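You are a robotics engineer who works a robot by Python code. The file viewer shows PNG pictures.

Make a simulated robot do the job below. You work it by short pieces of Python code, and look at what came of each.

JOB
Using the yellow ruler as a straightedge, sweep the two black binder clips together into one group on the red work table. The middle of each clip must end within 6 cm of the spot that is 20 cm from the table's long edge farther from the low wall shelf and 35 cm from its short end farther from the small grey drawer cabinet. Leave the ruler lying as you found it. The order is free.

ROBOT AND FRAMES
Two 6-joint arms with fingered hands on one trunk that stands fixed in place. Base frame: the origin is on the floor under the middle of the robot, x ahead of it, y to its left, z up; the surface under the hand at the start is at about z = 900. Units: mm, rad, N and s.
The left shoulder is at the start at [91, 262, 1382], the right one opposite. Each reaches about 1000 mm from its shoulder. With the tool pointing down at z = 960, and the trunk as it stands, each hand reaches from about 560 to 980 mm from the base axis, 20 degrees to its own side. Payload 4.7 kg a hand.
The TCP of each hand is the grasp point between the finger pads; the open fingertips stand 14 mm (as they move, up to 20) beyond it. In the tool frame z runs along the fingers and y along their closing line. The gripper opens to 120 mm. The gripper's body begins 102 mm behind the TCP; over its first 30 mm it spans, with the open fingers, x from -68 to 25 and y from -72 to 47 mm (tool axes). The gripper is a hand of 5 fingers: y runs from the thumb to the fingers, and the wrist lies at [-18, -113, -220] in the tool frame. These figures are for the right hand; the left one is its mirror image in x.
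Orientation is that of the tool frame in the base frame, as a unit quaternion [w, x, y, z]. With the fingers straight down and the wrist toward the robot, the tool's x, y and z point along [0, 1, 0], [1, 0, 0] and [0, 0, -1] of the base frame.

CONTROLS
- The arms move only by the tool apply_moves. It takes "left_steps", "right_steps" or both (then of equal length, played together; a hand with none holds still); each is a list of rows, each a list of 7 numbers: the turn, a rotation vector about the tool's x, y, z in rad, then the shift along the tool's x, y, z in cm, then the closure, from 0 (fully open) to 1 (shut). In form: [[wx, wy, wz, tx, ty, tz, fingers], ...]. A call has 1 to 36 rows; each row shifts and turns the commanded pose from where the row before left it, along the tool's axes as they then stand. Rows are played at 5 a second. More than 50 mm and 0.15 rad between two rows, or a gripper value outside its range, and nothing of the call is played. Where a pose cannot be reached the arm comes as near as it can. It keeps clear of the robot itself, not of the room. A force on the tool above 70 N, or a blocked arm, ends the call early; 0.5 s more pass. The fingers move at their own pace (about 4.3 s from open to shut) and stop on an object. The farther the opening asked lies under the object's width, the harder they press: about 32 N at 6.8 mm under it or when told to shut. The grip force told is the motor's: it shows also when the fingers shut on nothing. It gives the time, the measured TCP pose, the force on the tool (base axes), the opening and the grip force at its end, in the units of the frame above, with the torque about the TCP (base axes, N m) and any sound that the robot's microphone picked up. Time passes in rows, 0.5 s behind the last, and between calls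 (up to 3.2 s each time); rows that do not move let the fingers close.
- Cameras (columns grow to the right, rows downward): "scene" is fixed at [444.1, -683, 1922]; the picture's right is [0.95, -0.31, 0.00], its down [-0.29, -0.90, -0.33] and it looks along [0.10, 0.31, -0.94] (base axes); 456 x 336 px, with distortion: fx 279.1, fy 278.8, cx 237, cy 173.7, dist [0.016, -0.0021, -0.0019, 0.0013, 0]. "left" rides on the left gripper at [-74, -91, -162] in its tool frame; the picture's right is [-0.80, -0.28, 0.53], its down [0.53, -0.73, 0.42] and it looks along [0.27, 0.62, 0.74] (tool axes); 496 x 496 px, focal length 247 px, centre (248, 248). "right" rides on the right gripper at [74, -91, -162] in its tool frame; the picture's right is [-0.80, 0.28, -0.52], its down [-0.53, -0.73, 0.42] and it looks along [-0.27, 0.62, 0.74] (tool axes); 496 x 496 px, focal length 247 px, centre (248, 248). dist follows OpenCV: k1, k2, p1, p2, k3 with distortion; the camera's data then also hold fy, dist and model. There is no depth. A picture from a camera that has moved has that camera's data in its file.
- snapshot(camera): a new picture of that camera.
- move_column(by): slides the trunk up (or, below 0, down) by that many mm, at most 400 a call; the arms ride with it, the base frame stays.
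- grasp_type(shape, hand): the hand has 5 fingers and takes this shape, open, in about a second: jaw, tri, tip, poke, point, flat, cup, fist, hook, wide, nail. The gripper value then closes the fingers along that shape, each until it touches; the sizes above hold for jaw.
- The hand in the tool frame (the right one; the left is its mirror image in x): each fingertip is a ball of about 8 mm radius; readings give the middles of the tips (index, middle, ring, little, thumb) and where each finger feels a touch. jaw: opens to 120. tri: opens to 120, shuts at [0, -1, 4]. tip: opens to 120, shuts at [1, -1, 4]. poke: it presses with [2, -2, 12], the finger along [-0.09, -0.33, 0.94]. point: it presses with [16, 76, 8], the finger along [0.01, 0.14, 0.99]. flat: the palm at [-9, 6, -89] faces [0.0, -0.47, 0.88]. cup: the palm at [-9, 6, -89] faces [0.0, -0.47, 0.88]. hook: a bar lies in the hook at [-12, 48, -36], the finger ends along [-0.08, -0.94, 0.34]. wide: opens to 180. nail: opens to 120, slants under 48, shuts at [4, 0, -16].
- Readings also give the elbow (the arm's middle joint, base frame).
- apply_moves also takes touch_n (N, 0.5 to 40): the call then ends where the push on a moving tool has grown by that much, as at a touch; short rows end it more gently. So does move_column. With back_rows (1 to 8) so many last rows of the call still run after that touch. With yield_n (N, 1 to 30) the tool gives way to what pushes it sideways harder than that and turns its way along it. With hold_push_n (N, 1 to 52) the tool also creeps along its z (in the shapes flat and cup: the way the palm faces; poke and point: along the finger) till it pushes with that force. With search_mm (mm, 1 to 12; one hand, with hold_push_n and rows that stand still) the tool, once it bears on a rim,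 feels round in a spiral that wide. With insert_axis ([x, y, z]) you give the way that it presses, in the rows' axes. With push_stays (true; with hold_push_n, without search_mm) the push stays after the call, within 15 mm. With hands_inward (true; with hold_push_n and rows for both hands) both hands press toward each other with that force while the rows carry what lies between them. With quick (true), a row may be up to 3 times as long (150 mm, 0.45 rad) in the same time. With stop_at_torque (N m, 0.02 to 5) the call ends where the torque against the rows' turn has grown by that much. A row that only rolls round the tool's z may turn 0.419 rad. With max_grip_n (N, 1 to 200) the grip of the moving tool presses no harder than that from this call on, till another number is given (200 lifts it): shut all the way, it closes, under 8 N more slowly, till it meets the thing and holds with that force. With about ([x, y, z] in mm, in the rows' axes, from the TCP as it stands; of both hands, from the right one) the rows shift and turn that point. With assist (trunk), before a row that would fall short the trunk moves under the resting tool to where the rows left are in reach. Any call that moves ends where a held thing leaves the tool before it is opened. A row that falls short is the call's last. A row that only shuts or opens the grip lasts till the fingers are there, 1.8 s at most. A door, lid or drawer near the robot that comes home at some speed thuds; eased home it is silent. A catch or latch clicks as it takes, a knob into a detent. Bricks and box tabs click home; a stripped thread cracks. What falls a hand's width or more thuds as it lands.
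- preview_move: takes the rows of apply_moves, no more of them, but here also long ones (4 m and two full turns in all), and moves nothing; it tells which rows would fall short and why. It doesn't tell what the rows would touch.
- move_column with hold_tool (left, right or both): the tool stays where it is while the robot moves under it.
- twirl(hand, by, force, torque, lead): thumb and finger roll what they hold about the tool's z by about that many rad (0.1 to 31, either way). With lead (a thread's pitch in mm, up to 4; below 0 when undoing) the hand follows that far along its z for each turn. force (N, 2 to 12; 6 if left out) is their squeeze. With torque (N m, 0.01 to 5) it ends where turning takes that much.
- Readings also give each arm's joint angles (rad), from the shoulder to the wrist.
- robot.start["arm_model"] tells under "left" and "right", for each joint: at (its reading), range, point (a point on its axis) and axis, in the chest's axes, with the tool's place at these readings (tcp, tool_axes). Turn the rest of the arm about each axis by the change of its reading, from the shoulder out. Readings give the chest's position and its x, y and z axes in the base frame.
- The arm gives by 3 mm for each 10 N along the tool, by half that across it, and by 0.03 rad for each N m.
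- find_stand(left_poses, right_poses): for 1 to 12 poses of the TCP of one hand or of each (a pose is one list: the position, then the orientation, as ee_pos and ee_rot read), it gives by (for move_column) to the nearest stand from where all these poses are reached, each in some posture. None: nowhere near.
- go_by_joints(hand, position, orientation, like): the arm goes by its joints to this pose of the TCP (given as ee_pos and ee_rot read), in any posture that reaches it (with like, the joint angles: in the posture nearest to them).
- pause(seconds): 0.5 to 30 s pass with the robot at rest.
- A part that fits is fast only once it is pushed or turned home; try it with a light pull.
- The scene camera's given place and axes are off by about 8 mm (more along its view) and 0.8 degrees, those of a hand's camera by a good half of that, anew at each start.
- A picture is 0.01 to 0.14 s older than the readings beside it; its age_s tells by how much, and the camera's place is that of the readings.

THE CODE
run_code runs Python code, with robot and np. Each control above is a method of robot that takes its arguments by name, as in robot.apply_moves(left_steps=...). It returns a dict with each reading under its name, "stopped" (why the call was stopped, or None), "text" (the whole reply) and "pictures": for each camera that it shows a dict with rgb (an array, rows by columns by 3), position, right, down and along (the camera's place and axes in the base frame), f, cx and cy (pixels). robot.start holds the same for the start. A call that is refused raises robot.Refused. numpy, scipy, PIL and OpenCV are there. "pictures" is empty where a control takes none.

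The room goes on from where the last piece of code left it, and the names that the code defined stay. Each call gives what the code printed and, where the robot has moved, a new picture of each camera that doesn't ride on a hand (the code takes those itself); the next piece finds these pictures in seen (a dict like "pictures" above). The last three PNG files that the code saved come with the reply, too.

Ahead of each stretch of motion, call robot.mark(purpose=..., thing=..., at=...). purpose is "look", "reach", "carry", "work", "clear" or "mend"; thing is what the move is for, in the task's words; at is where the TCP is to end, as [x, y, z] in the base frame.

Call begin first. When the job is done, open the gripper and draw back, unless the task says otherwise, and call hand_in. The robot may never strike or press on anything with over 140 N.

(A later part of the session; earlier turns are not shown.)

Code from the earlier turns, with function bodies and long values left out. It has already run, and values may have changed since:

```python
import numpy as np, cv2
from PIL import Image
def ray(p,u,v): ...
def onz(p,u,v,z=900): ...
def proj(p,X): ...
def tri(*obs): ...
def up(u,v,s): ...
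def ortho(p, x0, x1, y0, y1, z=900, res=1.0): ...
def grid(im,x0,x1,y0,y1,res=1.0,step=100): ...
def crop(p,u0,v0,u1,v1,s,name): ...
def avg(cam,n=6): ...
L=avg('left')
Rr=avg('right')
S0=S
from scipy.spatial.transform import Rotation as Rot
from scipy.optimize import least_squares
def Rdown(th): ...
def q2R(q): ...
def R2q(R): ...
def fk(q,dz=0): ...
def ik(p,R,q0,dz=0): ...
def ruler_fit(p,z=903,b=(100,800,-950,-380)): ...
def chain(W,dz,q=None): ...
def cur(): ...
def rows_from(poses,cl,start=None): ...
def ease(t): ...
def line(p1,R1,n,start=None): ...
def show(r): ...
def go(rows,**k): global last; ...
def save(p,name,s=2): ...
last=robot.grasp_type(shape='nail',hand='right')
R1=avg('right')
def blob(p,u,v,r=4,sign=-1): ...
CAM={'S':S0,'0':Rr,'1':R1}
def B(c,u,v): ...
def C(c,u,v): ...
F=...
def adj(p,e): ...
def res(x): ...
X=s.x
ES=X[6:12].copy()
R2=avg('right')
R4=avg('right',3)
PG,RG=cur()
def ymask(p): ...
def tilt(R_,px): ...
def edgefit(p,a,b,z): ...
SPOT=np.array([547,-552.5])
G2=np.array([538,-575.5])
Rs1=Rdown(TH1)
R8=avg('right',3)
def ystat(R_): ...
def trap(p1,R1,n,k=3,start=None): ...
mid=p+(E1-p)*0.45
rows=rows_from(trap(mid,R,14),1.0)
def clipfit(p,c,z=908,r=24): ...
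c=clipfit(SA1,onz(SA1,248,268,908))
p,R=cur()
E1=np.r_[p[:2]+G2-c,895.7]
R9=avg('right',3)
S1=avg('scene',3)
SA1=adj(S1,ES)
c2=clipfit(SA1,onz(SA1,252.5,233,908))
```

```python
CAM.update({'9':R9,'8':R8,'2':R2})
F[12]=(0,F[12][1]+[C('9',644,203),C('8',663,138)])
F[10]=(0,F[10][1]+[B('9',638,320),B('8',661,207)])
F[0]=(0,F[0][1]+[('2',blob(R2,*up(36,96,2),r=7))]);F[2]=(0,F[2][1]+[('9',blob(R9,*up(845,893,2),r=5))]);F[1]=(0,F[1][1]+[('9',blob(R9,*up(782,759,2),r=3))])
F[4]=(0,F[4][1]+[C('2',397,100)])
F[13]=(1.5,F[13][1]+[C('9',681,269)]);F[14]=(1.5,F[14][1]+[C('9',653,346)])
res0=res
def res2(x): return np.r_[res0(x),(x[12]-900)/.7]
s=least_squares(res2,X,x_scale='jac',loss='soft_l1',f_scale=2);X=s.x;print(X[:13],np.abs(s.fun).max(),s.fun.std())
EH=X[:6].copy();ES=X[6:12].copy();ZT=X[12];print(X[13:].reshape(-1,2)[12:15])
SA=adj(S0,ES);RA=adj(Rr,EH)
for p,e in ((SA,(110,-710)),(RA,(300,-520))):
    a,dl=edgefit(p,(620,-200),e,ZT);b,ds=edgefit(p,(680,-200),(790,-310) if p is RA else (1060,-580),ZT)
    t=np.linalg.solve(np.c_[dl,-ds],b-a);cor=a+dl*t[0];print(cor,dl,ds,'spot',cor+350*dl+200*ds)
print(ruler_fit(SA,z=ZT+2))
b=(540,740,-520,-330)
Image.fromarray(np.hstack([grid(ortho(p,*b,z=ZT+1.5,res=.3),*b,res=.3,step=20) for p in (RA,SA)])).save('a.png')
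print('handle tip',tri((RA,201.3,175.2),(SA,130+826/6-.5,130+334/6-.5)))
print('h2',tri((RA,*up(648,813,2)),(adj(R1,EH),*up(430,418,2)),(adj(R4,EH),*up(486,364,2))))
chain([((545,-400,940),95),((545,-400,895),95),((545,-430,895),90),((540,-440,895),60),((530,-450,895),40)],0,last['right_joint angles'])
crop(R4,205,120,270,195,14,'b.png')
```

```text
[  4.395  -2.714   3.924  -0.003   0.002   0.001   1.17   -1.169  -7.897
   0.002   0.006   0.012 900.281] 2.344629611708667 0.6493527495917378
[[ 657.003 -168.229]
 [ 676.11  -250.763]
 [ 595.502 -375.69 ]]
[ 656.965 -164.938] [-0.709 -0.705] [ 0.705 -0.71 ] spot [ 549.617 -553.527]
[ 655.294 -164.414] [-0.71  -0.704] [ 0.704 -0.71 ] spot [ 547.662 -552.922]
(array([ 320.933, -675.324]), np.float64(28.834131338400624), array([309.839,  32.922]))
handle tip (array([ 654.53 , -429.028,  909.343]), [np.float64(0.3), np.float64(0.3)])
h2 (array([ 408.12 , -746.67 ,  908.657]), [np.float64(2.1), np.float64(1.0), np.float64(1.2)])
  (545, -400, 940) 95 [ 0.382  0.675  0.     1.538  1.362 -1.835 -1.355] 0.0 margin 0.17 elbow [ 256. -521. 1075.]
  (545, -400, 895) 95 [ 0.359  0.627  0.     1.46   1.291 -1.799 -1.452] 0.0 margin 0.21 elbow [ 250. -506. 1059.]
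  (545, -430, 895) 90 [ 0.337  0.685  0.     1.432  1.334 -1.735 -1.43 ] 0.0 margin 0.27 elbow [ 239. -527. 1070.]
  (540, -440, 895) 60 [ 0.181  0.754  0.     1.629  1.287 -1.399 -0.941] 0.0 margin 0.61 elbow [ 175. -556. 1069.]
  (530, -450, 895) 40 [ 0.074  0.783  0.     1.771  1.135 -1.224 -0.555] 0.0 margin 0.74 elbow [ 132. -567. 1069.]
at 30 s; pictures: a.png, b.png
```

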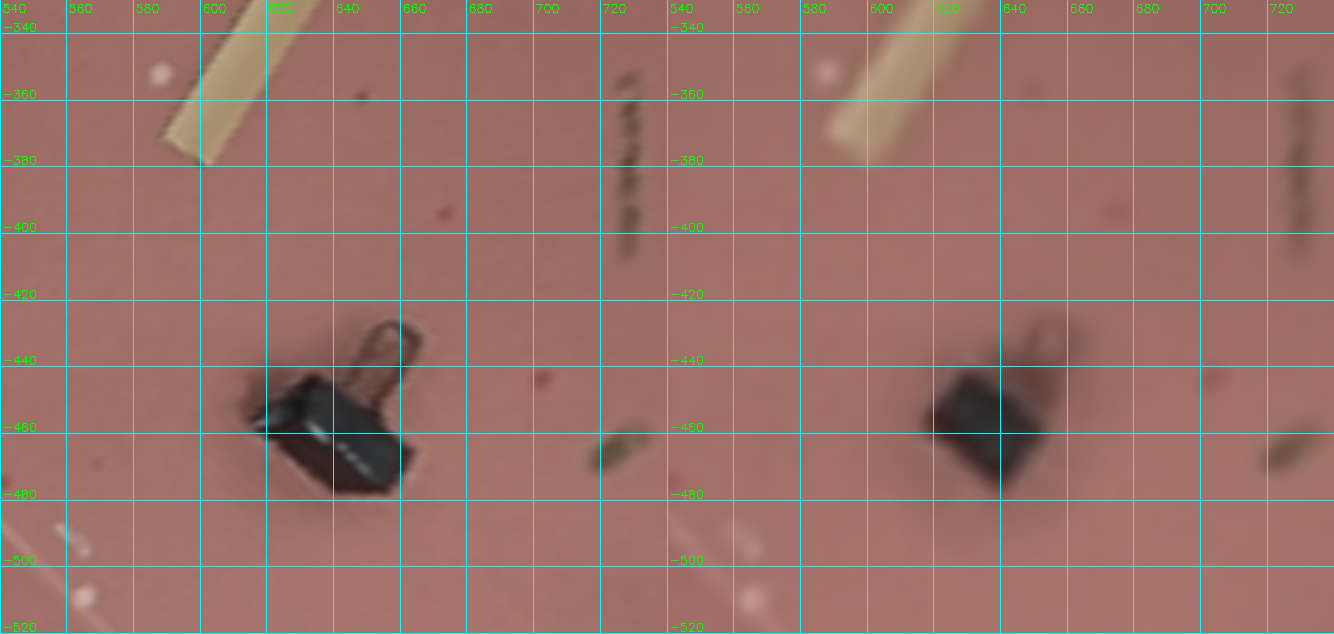

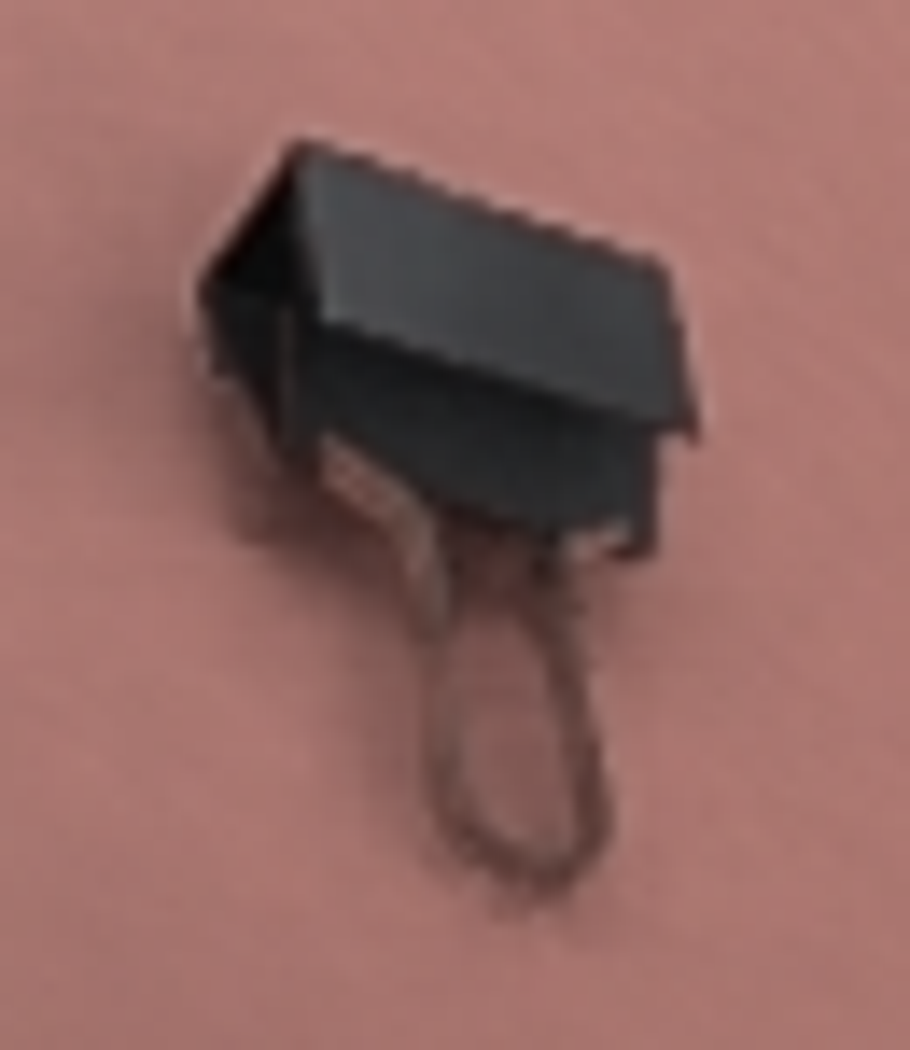

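```python
SPOT=np.array([548.5,-553])
p,R=cur();Rs2=Rdown(93);tgt=np.array([535.2,-405.5,918])
N=22;poses=[];w=Rot.from_matrix(R.T@Rs2).as_rotvec();back=p+R@np.array([0,-5,0])
for i in range(1,N+1):
    s_=ease(np.clip((i-5)/(N-6),0,1));b_=ease(min(i/2,1))
    pp=p+(back-p)*b_+(tgt-back)*s_
    pp[2]=p[2]+(944-p[2])*ease(np.clip((i-.5)/7,0,1))+(918-944)*ease(np.clip((i-17)/5,0,1))
    poses.append((pp,R@Rot.from_rotvec(w*s_).as_matrix()))
rows=rows_from(poses,1.0);pv=robot.preview_move(right_steps=rows)['text'];print(pv)
if pv.startswith('every row'):
    robot.mark(purpose='carry',thing='yellow ruler',at=[535,-405,896])
    go(rows)
    R10=avg('right',3);save(R10,'a.png');S1=avg('scene',3);crop(S1,150,110,350,276,6,'b.png')
```

```text
every row is in reach
right fingertips at the last pose, as now bent (base frame): [[532.0, -383.0, 932.0], [546.0, -408.0, 986.0], [566.0, -410.0, 994.0], [580.0, -410.0, 1000.0], [534.0, -430.0, 934.0]]
time_s: 34.7
right_ee_pos: [537.3, -406.1, 917.5]
right_ee_rot: [0.0, -0.026, 1.0, -0.001]
right_force: [-0.8, 0.4, -0.2]
right_moment: [-0.02, 0.0, -0.01]
right_grip_width: 26.1
right_gripper_force: 5.1
right_shape: nail
right_fingertips: [[3.1, 21.9, -14.1], [-9.7, -3.4, -68.6], [-30.1, -5.6, -76.7], [-44.5, -6.9, -81.7], [2.9, -24.3, -16.6]]
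right_touch: [[-1.4, 16.3, -7.1], -, -, -, [-1.7, -18.1, -6.9]]
right_joint angles: [0.328, 0.679, 0.0, 1.567, 1.353, -1.789, -1.349]
right_elbow: [236.3, -527.9, 1065.7]
right joints allow a turn about the tool's z of: [2.793, -0.349]
at 35 s; pictures: scene, a.png, b.png
```

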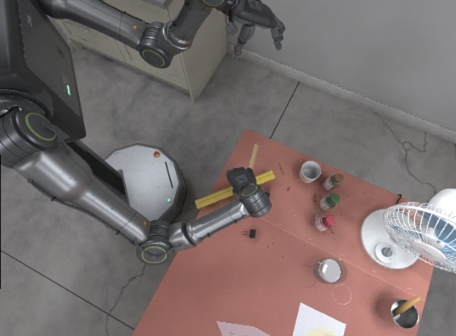

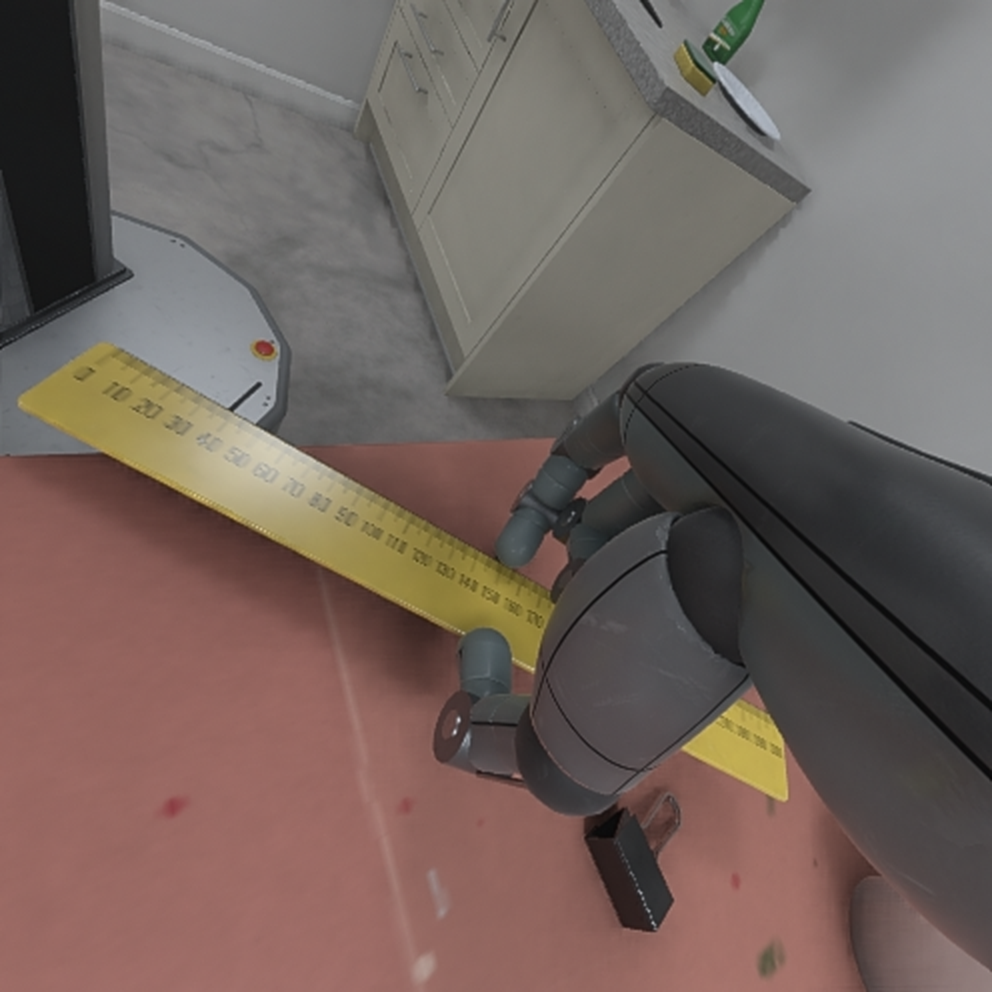

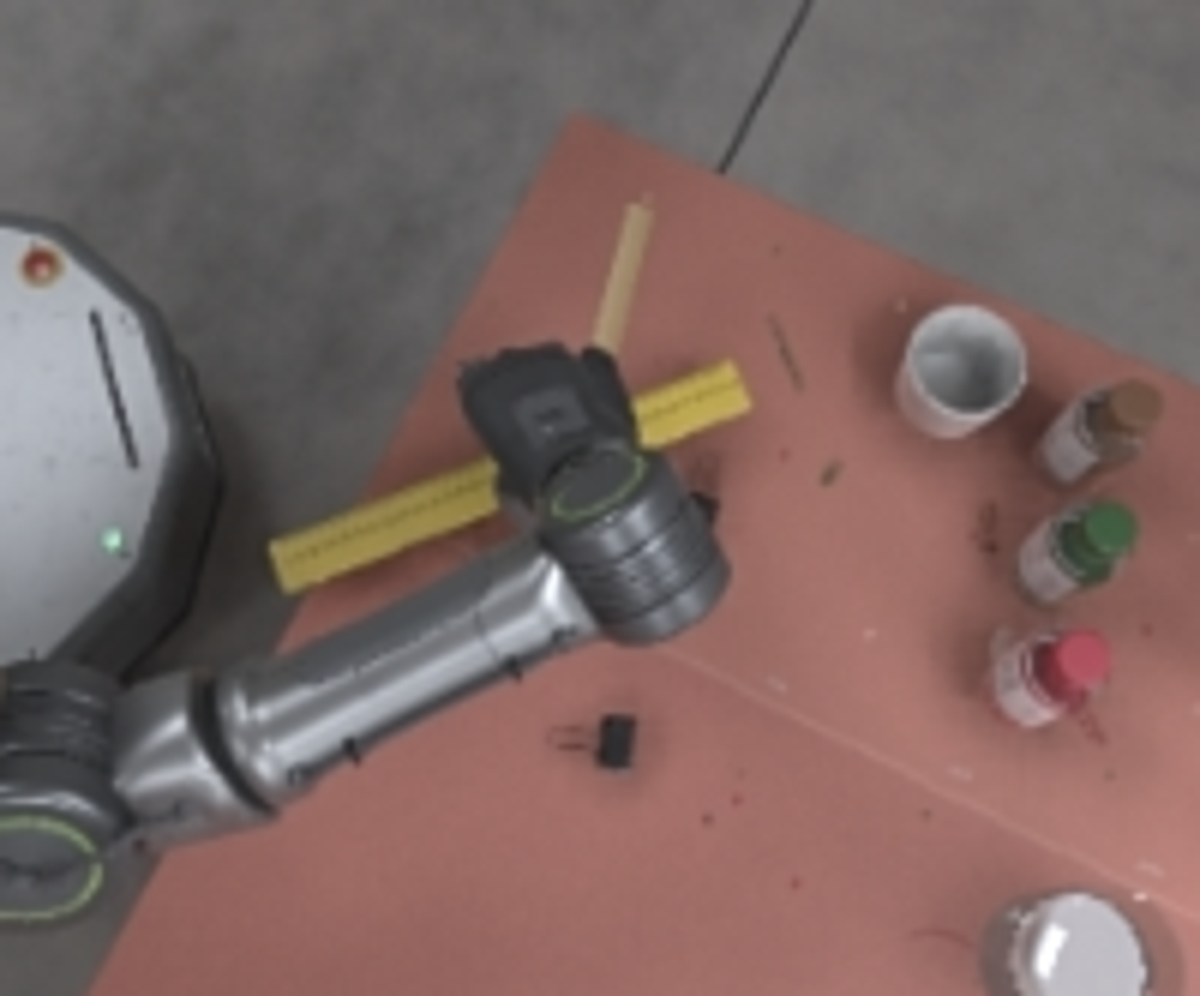

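```python
p,R=cur();A=adj(R10,EH)
ht=tri((RA,201.3,175.2),(A,*up(672,793,2)));print(ht,R.T@(ht[0]-p),R.T@(onz(A,*up(668,791,2),903)-p),'stick',R.T@(np.array([602,-380,901])-p))
print('white spot',onz(A,*up(424,966,2),900),X[13:].reshape(-1,2)[11])
print(tilt(R10,[(15,403),(106,341),(782,717),(789,801)]))
hy=(R.T@(onz(A,*up(668,791,2),903)-p))[1];sy=(R.T@(np.array([602,-380,901])-p))[1]
dy=(hy+sy)/2+1;print(dy)
if abs(dy)<5:
    rows=rows_from(line(np.r_[p[:2],896]+R@np.array([0,dy,0]),R,7),1.0)
    print(robot.preview_move(right_steps=rows)['text'])
    go(rows)
    R11=avg('right',3);save(R11,'a.png')
```

```text
(array([ 637.512, -430.254,  923.204]), [np.float64(1.2), np.float64(1.2)]) [-98.821 -29.34   -5.65 ] [-116.526  -22.702   14.539] stick [-65.97   22.736  16.451]
white spot [ 566.684 -506.051  900.   ] [ 565.889 -509.348]
(array([ 1.676, -3.393,  0.054]), array([-0.592,  2.375,  1.135]), np.float64(2.374782358831306))
1.016652982505505
every row is in reach
right fingertips at the last pose, as now bent (base frame): [[532.0, -382.0, 910.0], [546.0, -406.0, 964.0], [566.0, -408.0, 972.0], [580.0, -409.0, 978.0], [534.0, -428.0, 912.0]]
time_s: 36.4
right_ee_pos: [536.4, -404.7, 897.5]
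right_ee_rot: [0.0, -0.026, 1.0, -0.001]
right_force: [-0.3, -0.3, -1.2]
right_moment: [-0.01, 0.02, 0.03]
right_grip_width: 26.1
right_gripper_force: 5.0
right_shape: nail
right_fingertips: [[3.1, 21.9, -14.1], [-9.7, -3.4, -68.6], [-30.1, -5.6, -76.7], [-44.5, -6.9, -81.7], [2.9, -24.3, -16.6]]
right_touch: [[-2.2, 15.7, -7.3], -, -, -, [-1.8, -18.3, -6.9]]
right_joint angles: [0.319, 0.653, 0.0, 1.531, 1.316, -1.773, -1.393]
right_elbow: [233.5, -519.6, 1059.3]
right joints allow a turn about the tool's z of: [2.967, -0.349]
at 36 s; pictures: scene, a.png
```

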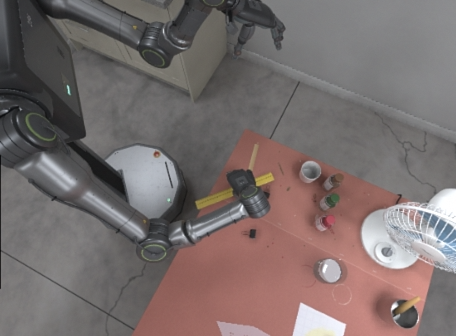

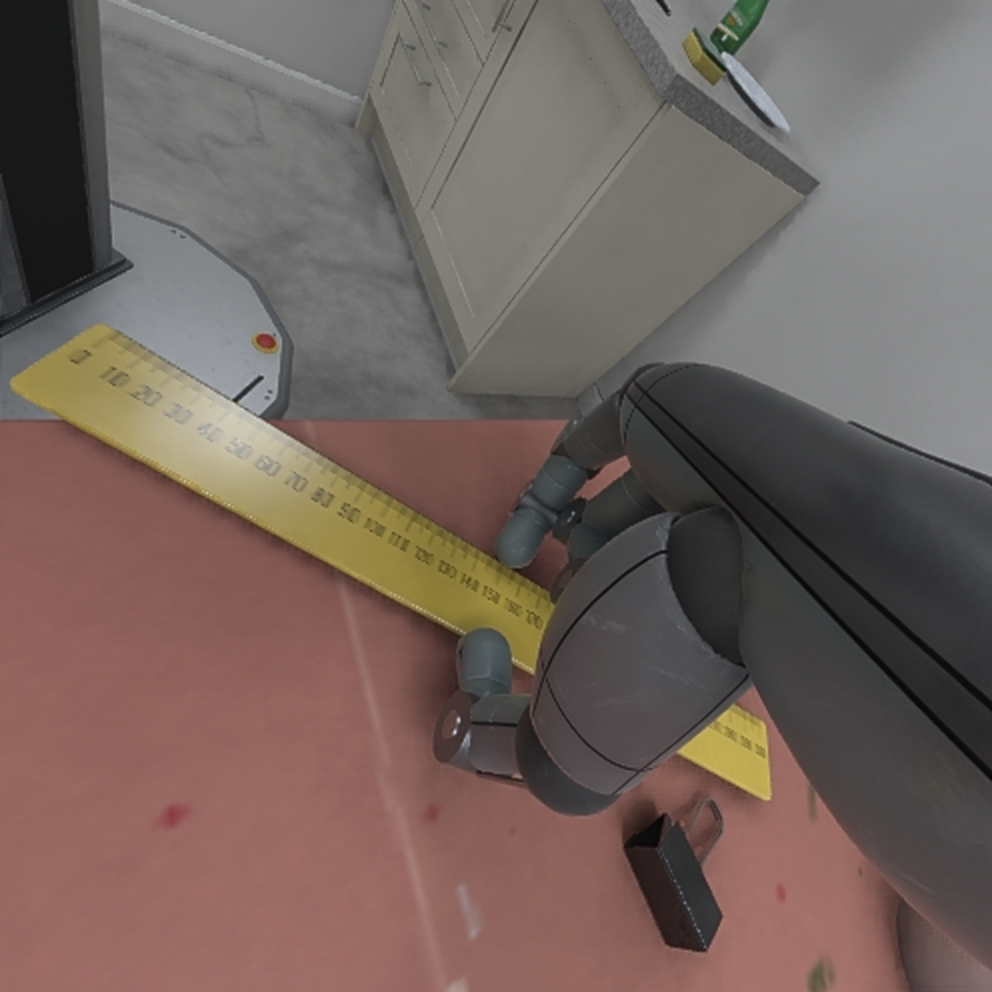

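```python
def arc(dist,th1,n,z,piv=(-100,-16),skew=0,k=3,delay=0):
    p,R=cur();th0=np.degrees(np.arctan2(R[1,1],R[0,1]));pv=np.array([*piv,0.]);c=p+R@pv
    v=np.minimum(1,np.minimum(np.arange(1,n+1),np.arange(n,0,-1))/k);s=np.r_[0,np.cumsum(v)/v.sum()];out=[]
    f=lambda t:th0+(th1-th0)*np.clip((t-delay)/(1-delay),0,1)
    for i in range(1,n+1):
        a=np.radians(f((s[i]+s[i-1])/2)+skew);c=c-dist*(s[i]-s[i-1])*np.array([np.cos(a),np.sin(a),0])
        Rn=Rot.from_euler('z',f(s[i])-th0,degrees=True).as_matrix()@R;pp=c-Rn@pv;pp[2]=z;out.append((pp,Rn))
    return out
poses=arc(42,72,10,895.9,skew=-6,delay=.2);print(poses[-1][0])
rows=rows_from(poses,1.0);print(robot.preview_move(right_steps=rows)['text'])
robot.mark(purpose='work',thing='black binder clip',at=[525,-445,896])
go(rows)
R12=avg('right',3);save(R12,'a.png');S1=avg('scene',3);crop(S1,150,110,350,276,6,'b.png')
```

```text
[ 538.709 -410.245  895.9  ]
every row is in reach
right fingertips at the last pose, as now bent (base frame): [[542.0, -388.0, 908.0], [547.0, -415.0, 962.0], [565.0, -424.0, 970.0], [578.0, -430.0, 977.0], [528.0, -431.0, 911.0]]
time_s: 38.9
right_ee_pos: [538.1, -409.8, 895.0]
right_ee_rot: [-0.001, 0.155, 0.988, -0.002]
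right_force: [0.0, -0.1, 0.2]
right_moment: [-0.01, -0.03, 0.01]
right_grip_width: 26.1
right_gripper_force: 5.4
right_shape: nail
right_fingertips: [[3.1, 21.9, -14.1], [-9.7, -3.4, -68.6], [-30.1, -5.6, -76.7], [-44.5, -6.9, -81.7], [2.3, -23.9, -16.4]]
right_touch: [[-0.8, 16.5, -6.5], -, -, -, [-2.3, -17.9, -7.4]]
right_joint angles: [0.227, 0.695, 0.0, 1.637, 1.288, -1.541, -1.077]
right_elbow: [199.1, -537.4, 1056.9]
right joints allow a turn about the tool's z of: [2.618, -0.698]
at 39 s; pictures: scene, a.png, b.png
```

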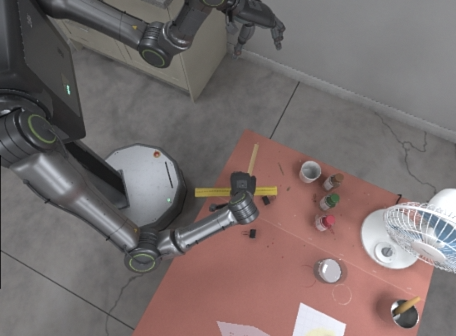

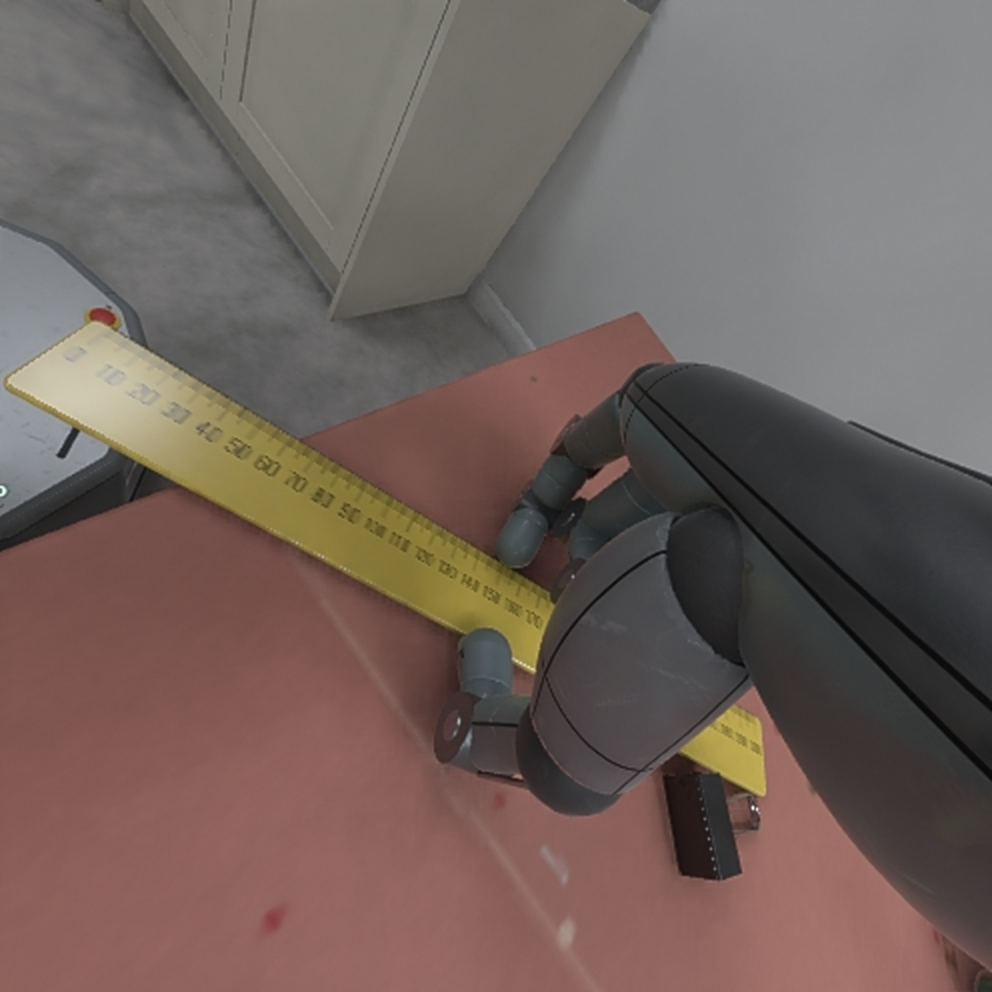

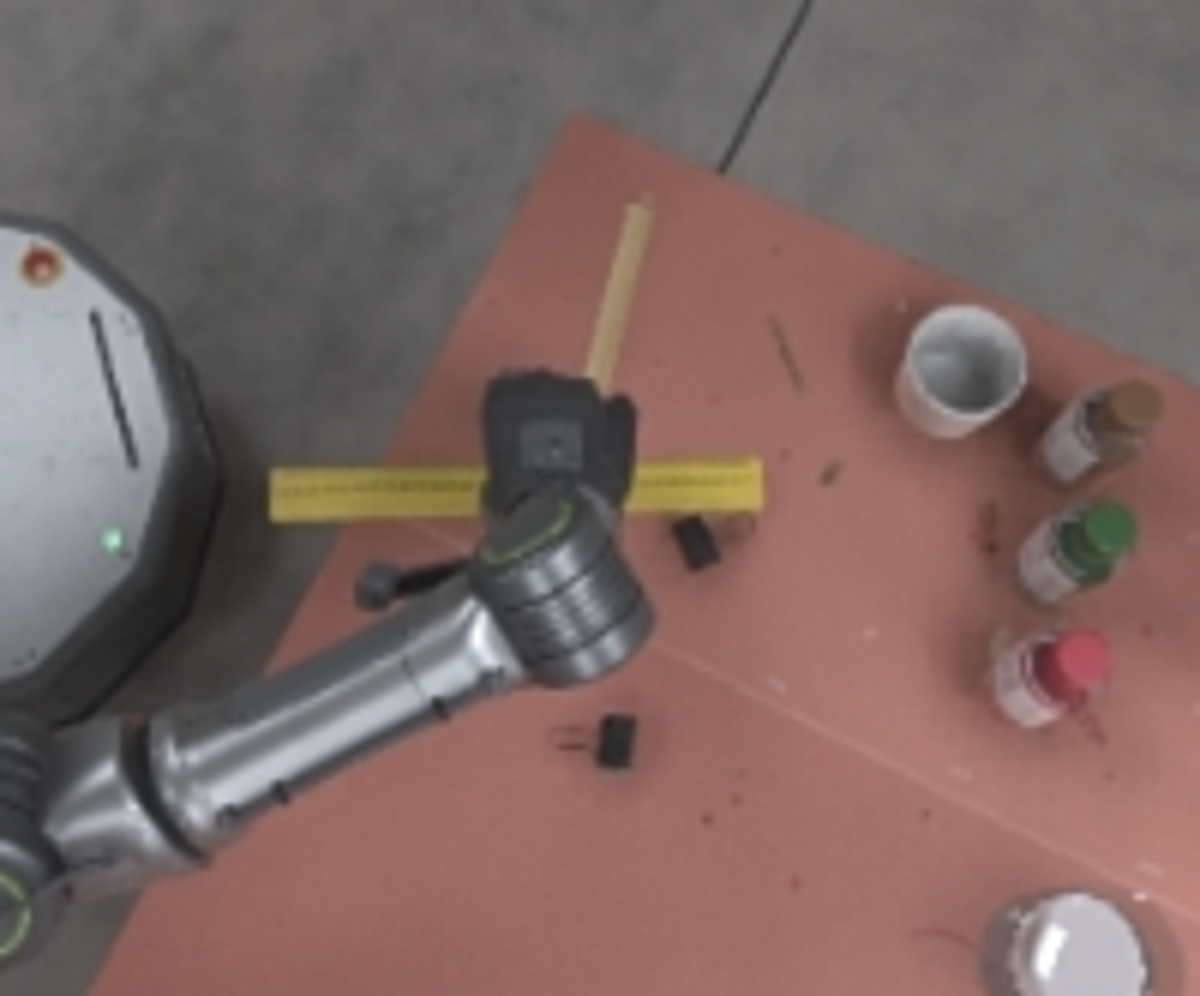

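```python
SA1=adj(S1,ES);c1=clipfit(SA1,onz(SA1,265.5,200,908));c2=clipfit(SA1,onz(SA1,252.5,233,908));p,R=cur();ctl=R.T@(np.r_[c1,p[2]]-p);print(c1,c2,ctl)
poses=arc(58,45,10,895.5,piv=ctl[:2],skew=-10)
stick=np.array([[602,-380,896],[588,-371,896]])
for pp,Rn in poses: print(pp.round(),(pp+Rn@ctl).round(),((stick-pp)@Rn)[:,:2].round().tolist())
if min(((stick-pp)@Rn)[:,1].min() for pp,Rn in poses)>42:
    rows=rows_from(poses,1.0);print(robot.preview_move(right_steps=rows)['text'])
    go(rows)
    R12=avg('right',3);save(R12,'a.png');S1=avg('scene',3);crop(S1,150,110,350,276,6,'b.png')
```

```text
[ 628.323 -480.26 ] [ 539.364 -580.59 ] [-107.466  -39.446    0.022]
[ 538. -410.  896.] [ 627. -482.  896.] [[-50.0, 49.0], [-34.0, 53.0]]
[ 539. -411.  896.] [ 625. -487.  896.] [[-48.0, 52.0], [-31.0, 55.0]]
[ 540. -412.  896.] [ 621. -493.  896.] [[-43.0, 55.0], [-27.0, 57.0]]
[ 540. -413.  896.] [ 617. -498.  896.] [[-39.0, 58.0], [-22.0, 60.0]]
[ 541. -414.  896.] [ 612. -504.  896.] [[-34.0, 61.0], [-18.0, 62.0]]
[ 541. -416.  896.] [ 607. -509.  896.] [[-30.0, 64.0], [-13.0, 63.0]]
[ 542. -417.  896.] [ 602. -514.  896.] [[-25.0, 66.0], [-8.0, 65.0]]
[ 542. -418.  896.] [ 596. -519.  896.] [[-20.0, 68.0], [-3.0, 66.0]]
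[ 542. -419.  896.] [ 592. -522.  896.] [[-16.0, 70.0], [0.0, 66.0]]
[ 542. -419.  896.] [ 590. -523.  896.] [[-14.0, 70.0], [2.0, 67.0]]
every row is in reach
right fingertips at the last pose, as now bent (base frame): [[556.0, -402.0, 909.0], [548.0, -429.0, 963.0], [559.0, -445.0, 971.0], [569.0, -455.0, 977.0], [524.0, -435.0, 911.0]]
time_s: 41.3
right_ee_pos: [542.4, -418.3, 896.4]
right_ee_rot: [-0.002, 0.384, 0.923, -0.001]
right_force: [-0.6, -0.2, -1.4]
right_moment: [-0.01, 0.02, -0.01]
right_grip_width: 26.1
right_gripper_force: 5.4
right_shape: nail
right_fingertips: [[3.1, 21.9, -14.1], [-9.7, -3.4, -68.6], [-30.1, -5.6, -76.7], [-44.5, -6.9, -81.7], [2.3, -23.9, -16.4]]
right_touch: [[-1.5, 16.0, -6.7], -, -, -, [-1.0, -17.9, -6.3]]
right_joint angles: [0.122, 0.719, 0.0, 1.787, 1.108, -1.307, -0.599]
right_elbow: [151.9, -545.2, 1053.6]
right joints allow a turn about the tool's z of: [2.094, -1.222]
at 41 s; pictures: scene, a.png, b.png
```

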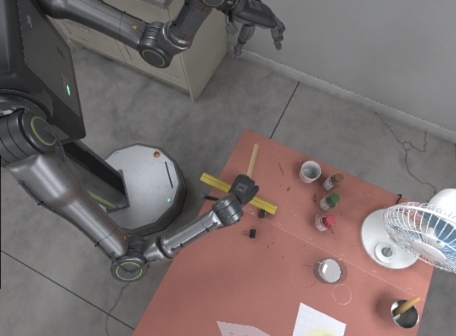

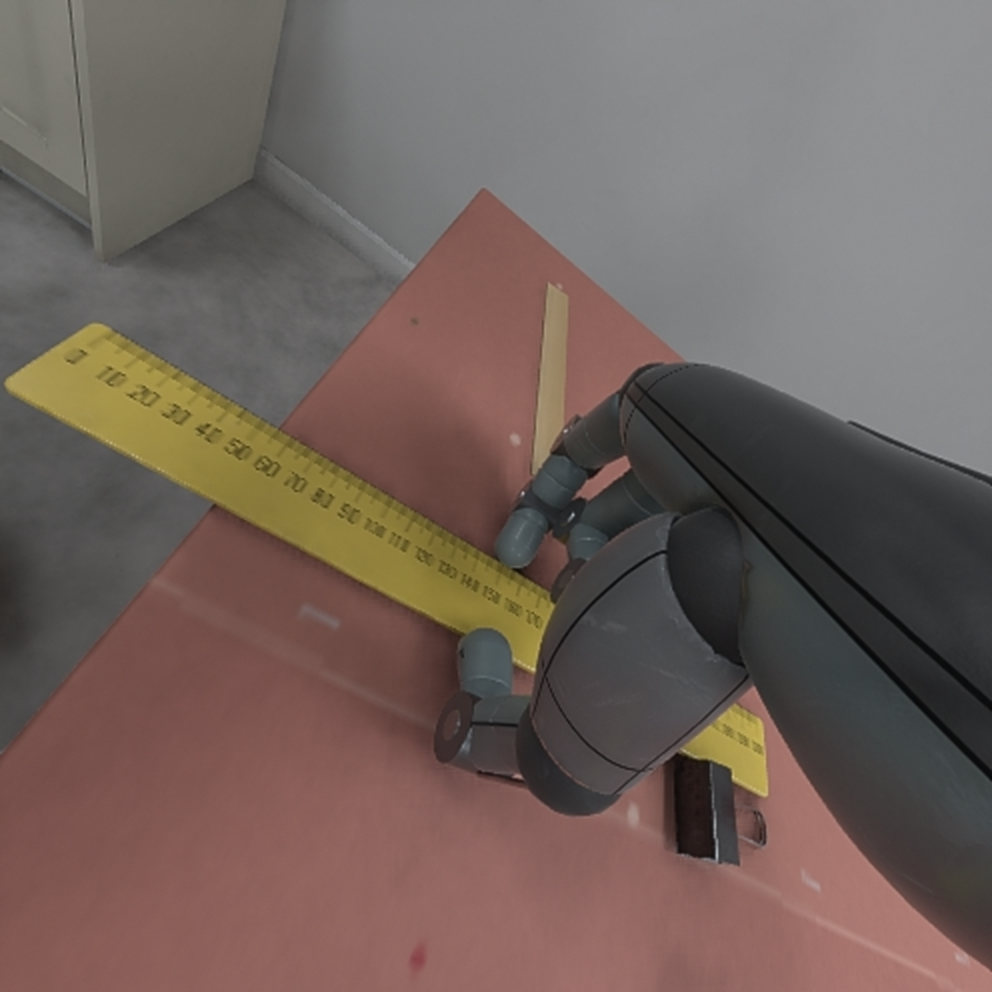

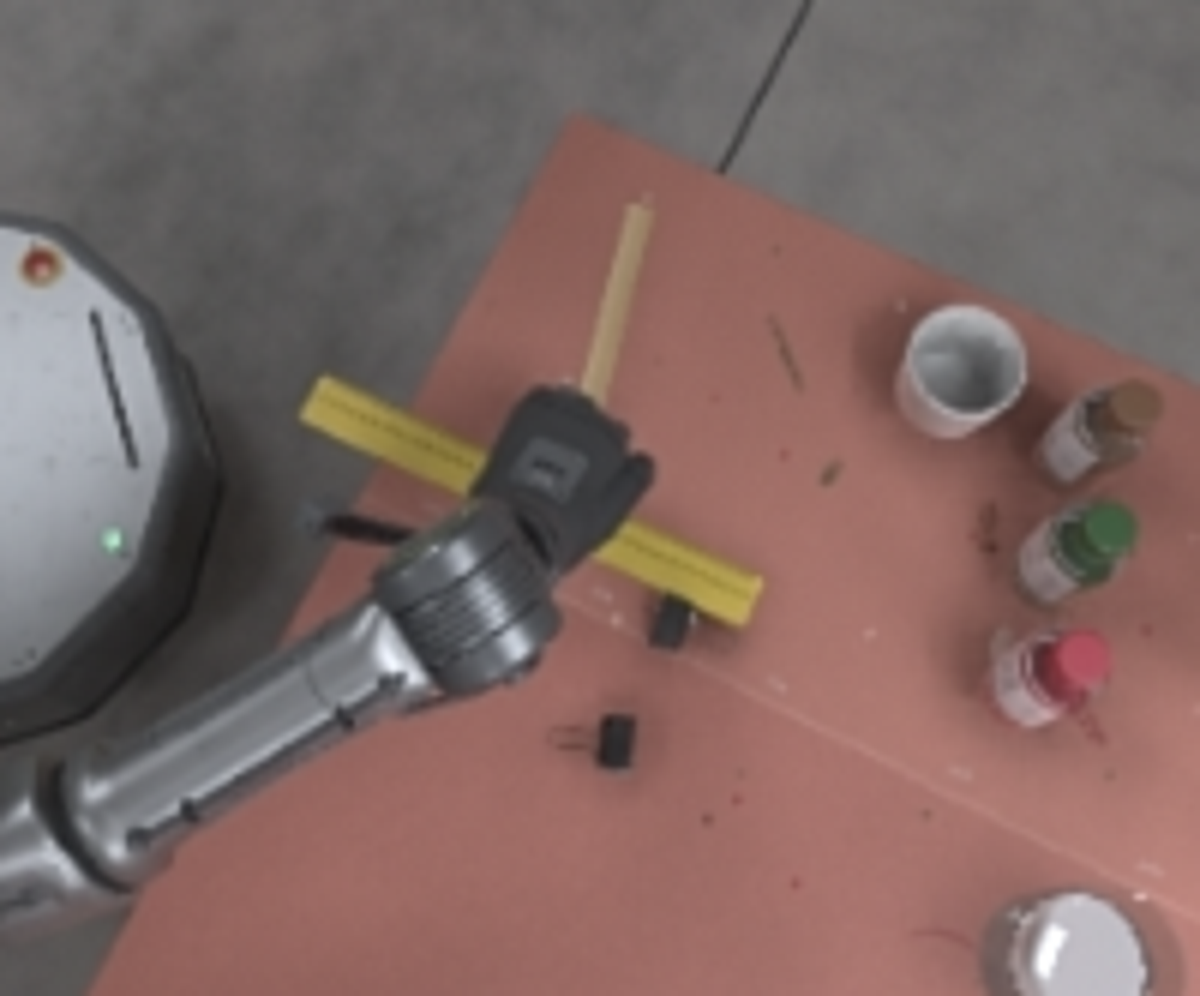

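```python
SA1=adj(S1,ES);c1=clipfit(SA1,onz(SA1,261.3,213,908));p,R=cur();ctl=R.T@(np.r_[c1,p[2]]-p);G1=np.array([558,-546]);d=c1-G1;ang=np.degrees(np.arctan2(d[1],d[0]));print(c1,ctl,ang,np.linalg.norm(d))
poses=arc(np.linalg.norm(d),36,9,895.7,piv=ctl[:2],skew=ang-40.5)
rows=rows_from(poses,1.0);print(robot.preview_move(right_steps=rows)['text'])
robot.mark(purpose='work',thing='black binder clip',at=[float(v) for v in poses[-1][0]])
go(rows)
R12=avg('right',3);save(R12,'a.png');S1=avg('scene',3);crop(S1,150,110,350,276,6,'b.png')
SA1=adj(S1,ES);b=(470,630,-640,-480);im=ortho(SA1,*b,z=907,res=.2)
cc=(int((SPOT[0]-b[0])/.2),int((b[3]-SPOT[1])/.2));cv2.circle(im,cc,300,(0,255,0),1);cv2.circle(im,cc,4,(0,255,0),-1);Image.fromarray(im).save('c.png')
```

```text
[ 595.704 -522.807] [-111.7    -35.86    -0.205] 31.597635469205247 44.26610906702784
every row is in reach
right fingertips at the last pose, as now bent (base frame): [[538.0, -420.0, 908.0], [525.0, -446.0, 962.0], [534.0, -463.0, 970.0], [542.0, -475.0, 976.0], [501.0, -448.0, 910.0]]
time_s: 43.8
right_ee_pos: [521.0, -436.1, 894.7]
right_ee_rot: [-0.002, 0.454, 0.891, 0.001]
right_force: [-0.7, 0.1, 0.1]
right_moment: [-0.03, 0.01, 0.03]
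right_grip_width: 26.3
right_gripper_force: 5.3
right_shape: nail
right_fingertips: [[3.1, 21.9, -14.1], [-9.7, -3.4, -68.6], [-30.1, -5.6, -76.7], [-44.5, -6.9, -81.7], [2.9, -23.5, -15.6]]
right_touch: [[-1.6, 16.1, -6.5], -, -, -, [-1.6, -18.3, -7.1]]
right_joint angles: [0.037, 0.764, 0.0, 1.864, 1.051, -1.222, -0.422]
right_elbow: [119.4, -563.4, 1059.6]
right joints allow a turn about the tool's z of: [1.92, -1.396]
at 44 s; pictures: scene, a.png, b.png, c.png
```

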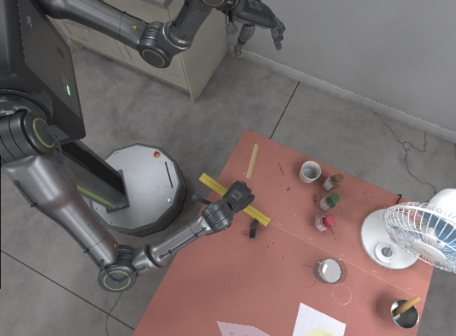

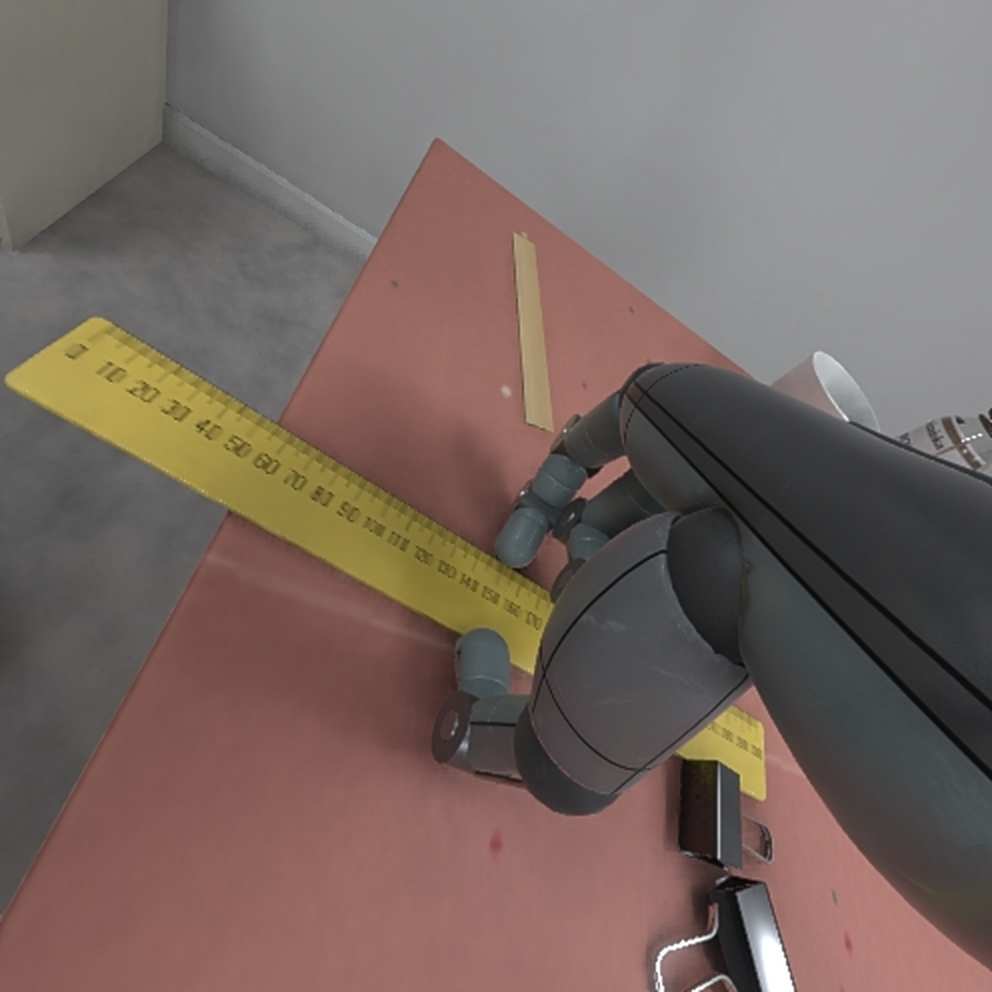

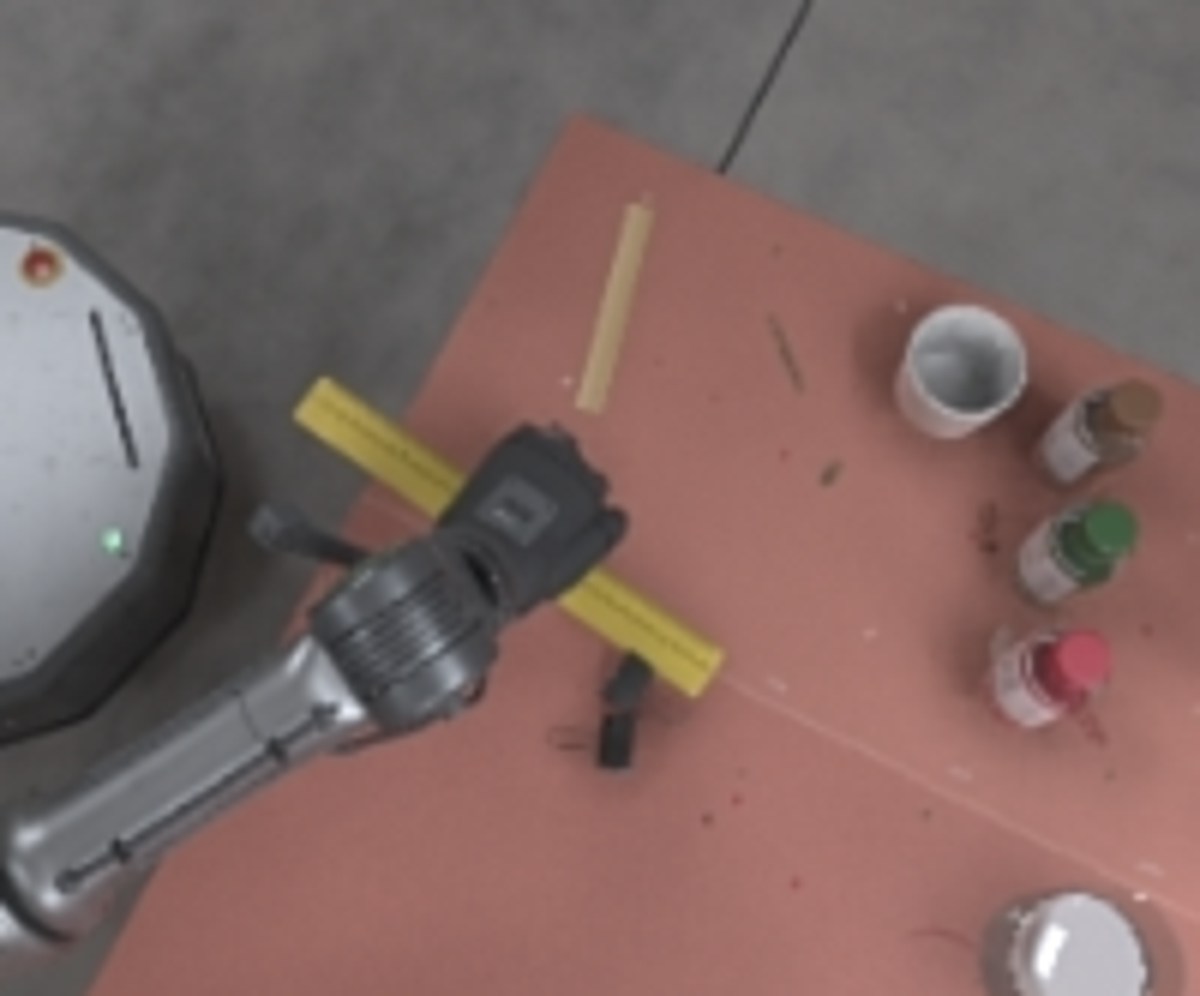

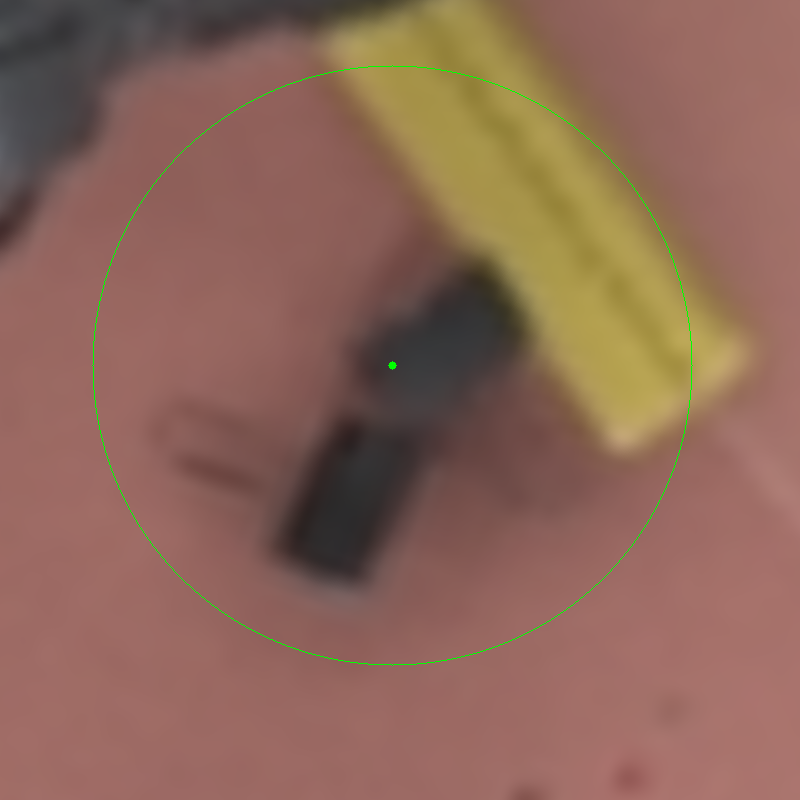

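```python
p,R=cur();Rb=Rdown(np.degrees(np.arctan2(RG[1,1],RG[0,1])));tgt=np.r_[PG[:2],904]
N=32;poses=[];w=Rot.from_matrix(R.T@Rb).as_rotvec();back=p+R@np.array([0,8,0])
for i in range(1,N+1):
    s_=ease(np.clip((i-6)/(N-8),0,1));b_=ease(min(i/2.5,1))
    pp=p+(back-p)*b_+(tgt-back)*s_
    pp[2]=p[2]+(944-p[2])*ease(np.clip((i-.7)/8,0,1))+(tgt[2]-944)*ease(np.clip((i-24)/8,0,1))
    poses.append((pp,R@Rot.from_rotvec(w*s_).as_matrix()))
rows=rows_from(poses,1.0);pv=robot.preview_move(right_steps=rows)['text'];print(pv)
q=last['right_joint angles']
for pp,Rn in poses[1::3]:
    q,e=ik(pp,Rn,q);print(q,round(e,1))
if pv.startswith('every row'):
    robot.mark(purpose='carry',thing='yellow ruler',at=[float(v) for v in PG])
    go(rows)
    R13=avg('right',3);save(R13,'a.png');S1=avg('scene',3)
    mix=dict(S1);mix['rgb']=((S1['rgb'].astype(int)+S0['rgb'])//2).astype(np.uint8);crop(mix,130,170,330,336,6,'b.png')
```

```text
every row is in reach
right fingertips at the last pose, as now bent (base frame): [[332.0, -694.0, 920.0], [309.0, -679.0, 973.0], [290.0, -686.0, 981.0], [277.0, -692.0, 987.0], [310.0, -654.0, 921.0]]
[ 0.061  0.752  0.     1.841  1.049 -1.234 -0.431] 0.0
[ 0.075  0.79   0.     1.882  1.071 -1.256 -0.379] 0.0
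[ 0.069  0.841  0.     1.928  1.083 -1.252 -0.298] 0.0
[-0.013  0.909  0.     1.988  1.02  -1.169 -0.111] 0.0
[-0.142  1.007  0.     2.064  0.885 -1.067  0.211] 0.0
[-0.287  1.115  0.     2.129  0.693 -1.013  0.633] 0.0
[-0.416  1.212  0.     2.165  0.521 -1.038  1.061] 0.0
[-0.514  1.29   0.     2.17   0.435 -1.107  1.408] 0.0
[-0.565  1.317  0.     2.146  0.413 -1.172  1.617] 0.0
[-0.558  1.25   0.     2.097  0.385 -1.217  1.65 ] 0.0
[-0.542  1.201  0.     2.074  0.362 -1.222  1.617] 0.0
time_s: 50.9
right_ee_pos: [320.0, -679.3, 905.4]
right_ee_rot: [0.001, 0.969, 0.248, -0.003]
right_force: [-0.4, -0.3, 0.2]
right_moment: [-0.02, -0.01, -0.02]
right_grip_width: 26.8
right_gripper_force: 5.0
right_shape: nail
right_fingertips: [[3.7, 22.0, -14.7], [-9.7, -3.4, -68.6], [-30.1, -5.6, -76.7], [-44.5, -6.9, -81.7], [3.2, -25.1, -16.0]]
right_touch: [[-3.3, 15.7, -7.0], -, -, -, [-2.8, -18.0, -6.5]]
right_joint angles: [-0.55, 1.211, 0.0, 2.096, 0.358, -1.241, 1.632]
right_elbow: [-49.5, -659.7, 1239.4]
right joints allow a turn about the tool's z of: [0.873, -0.873]
at 51 s; pictures: scene, a.png, b.png
```

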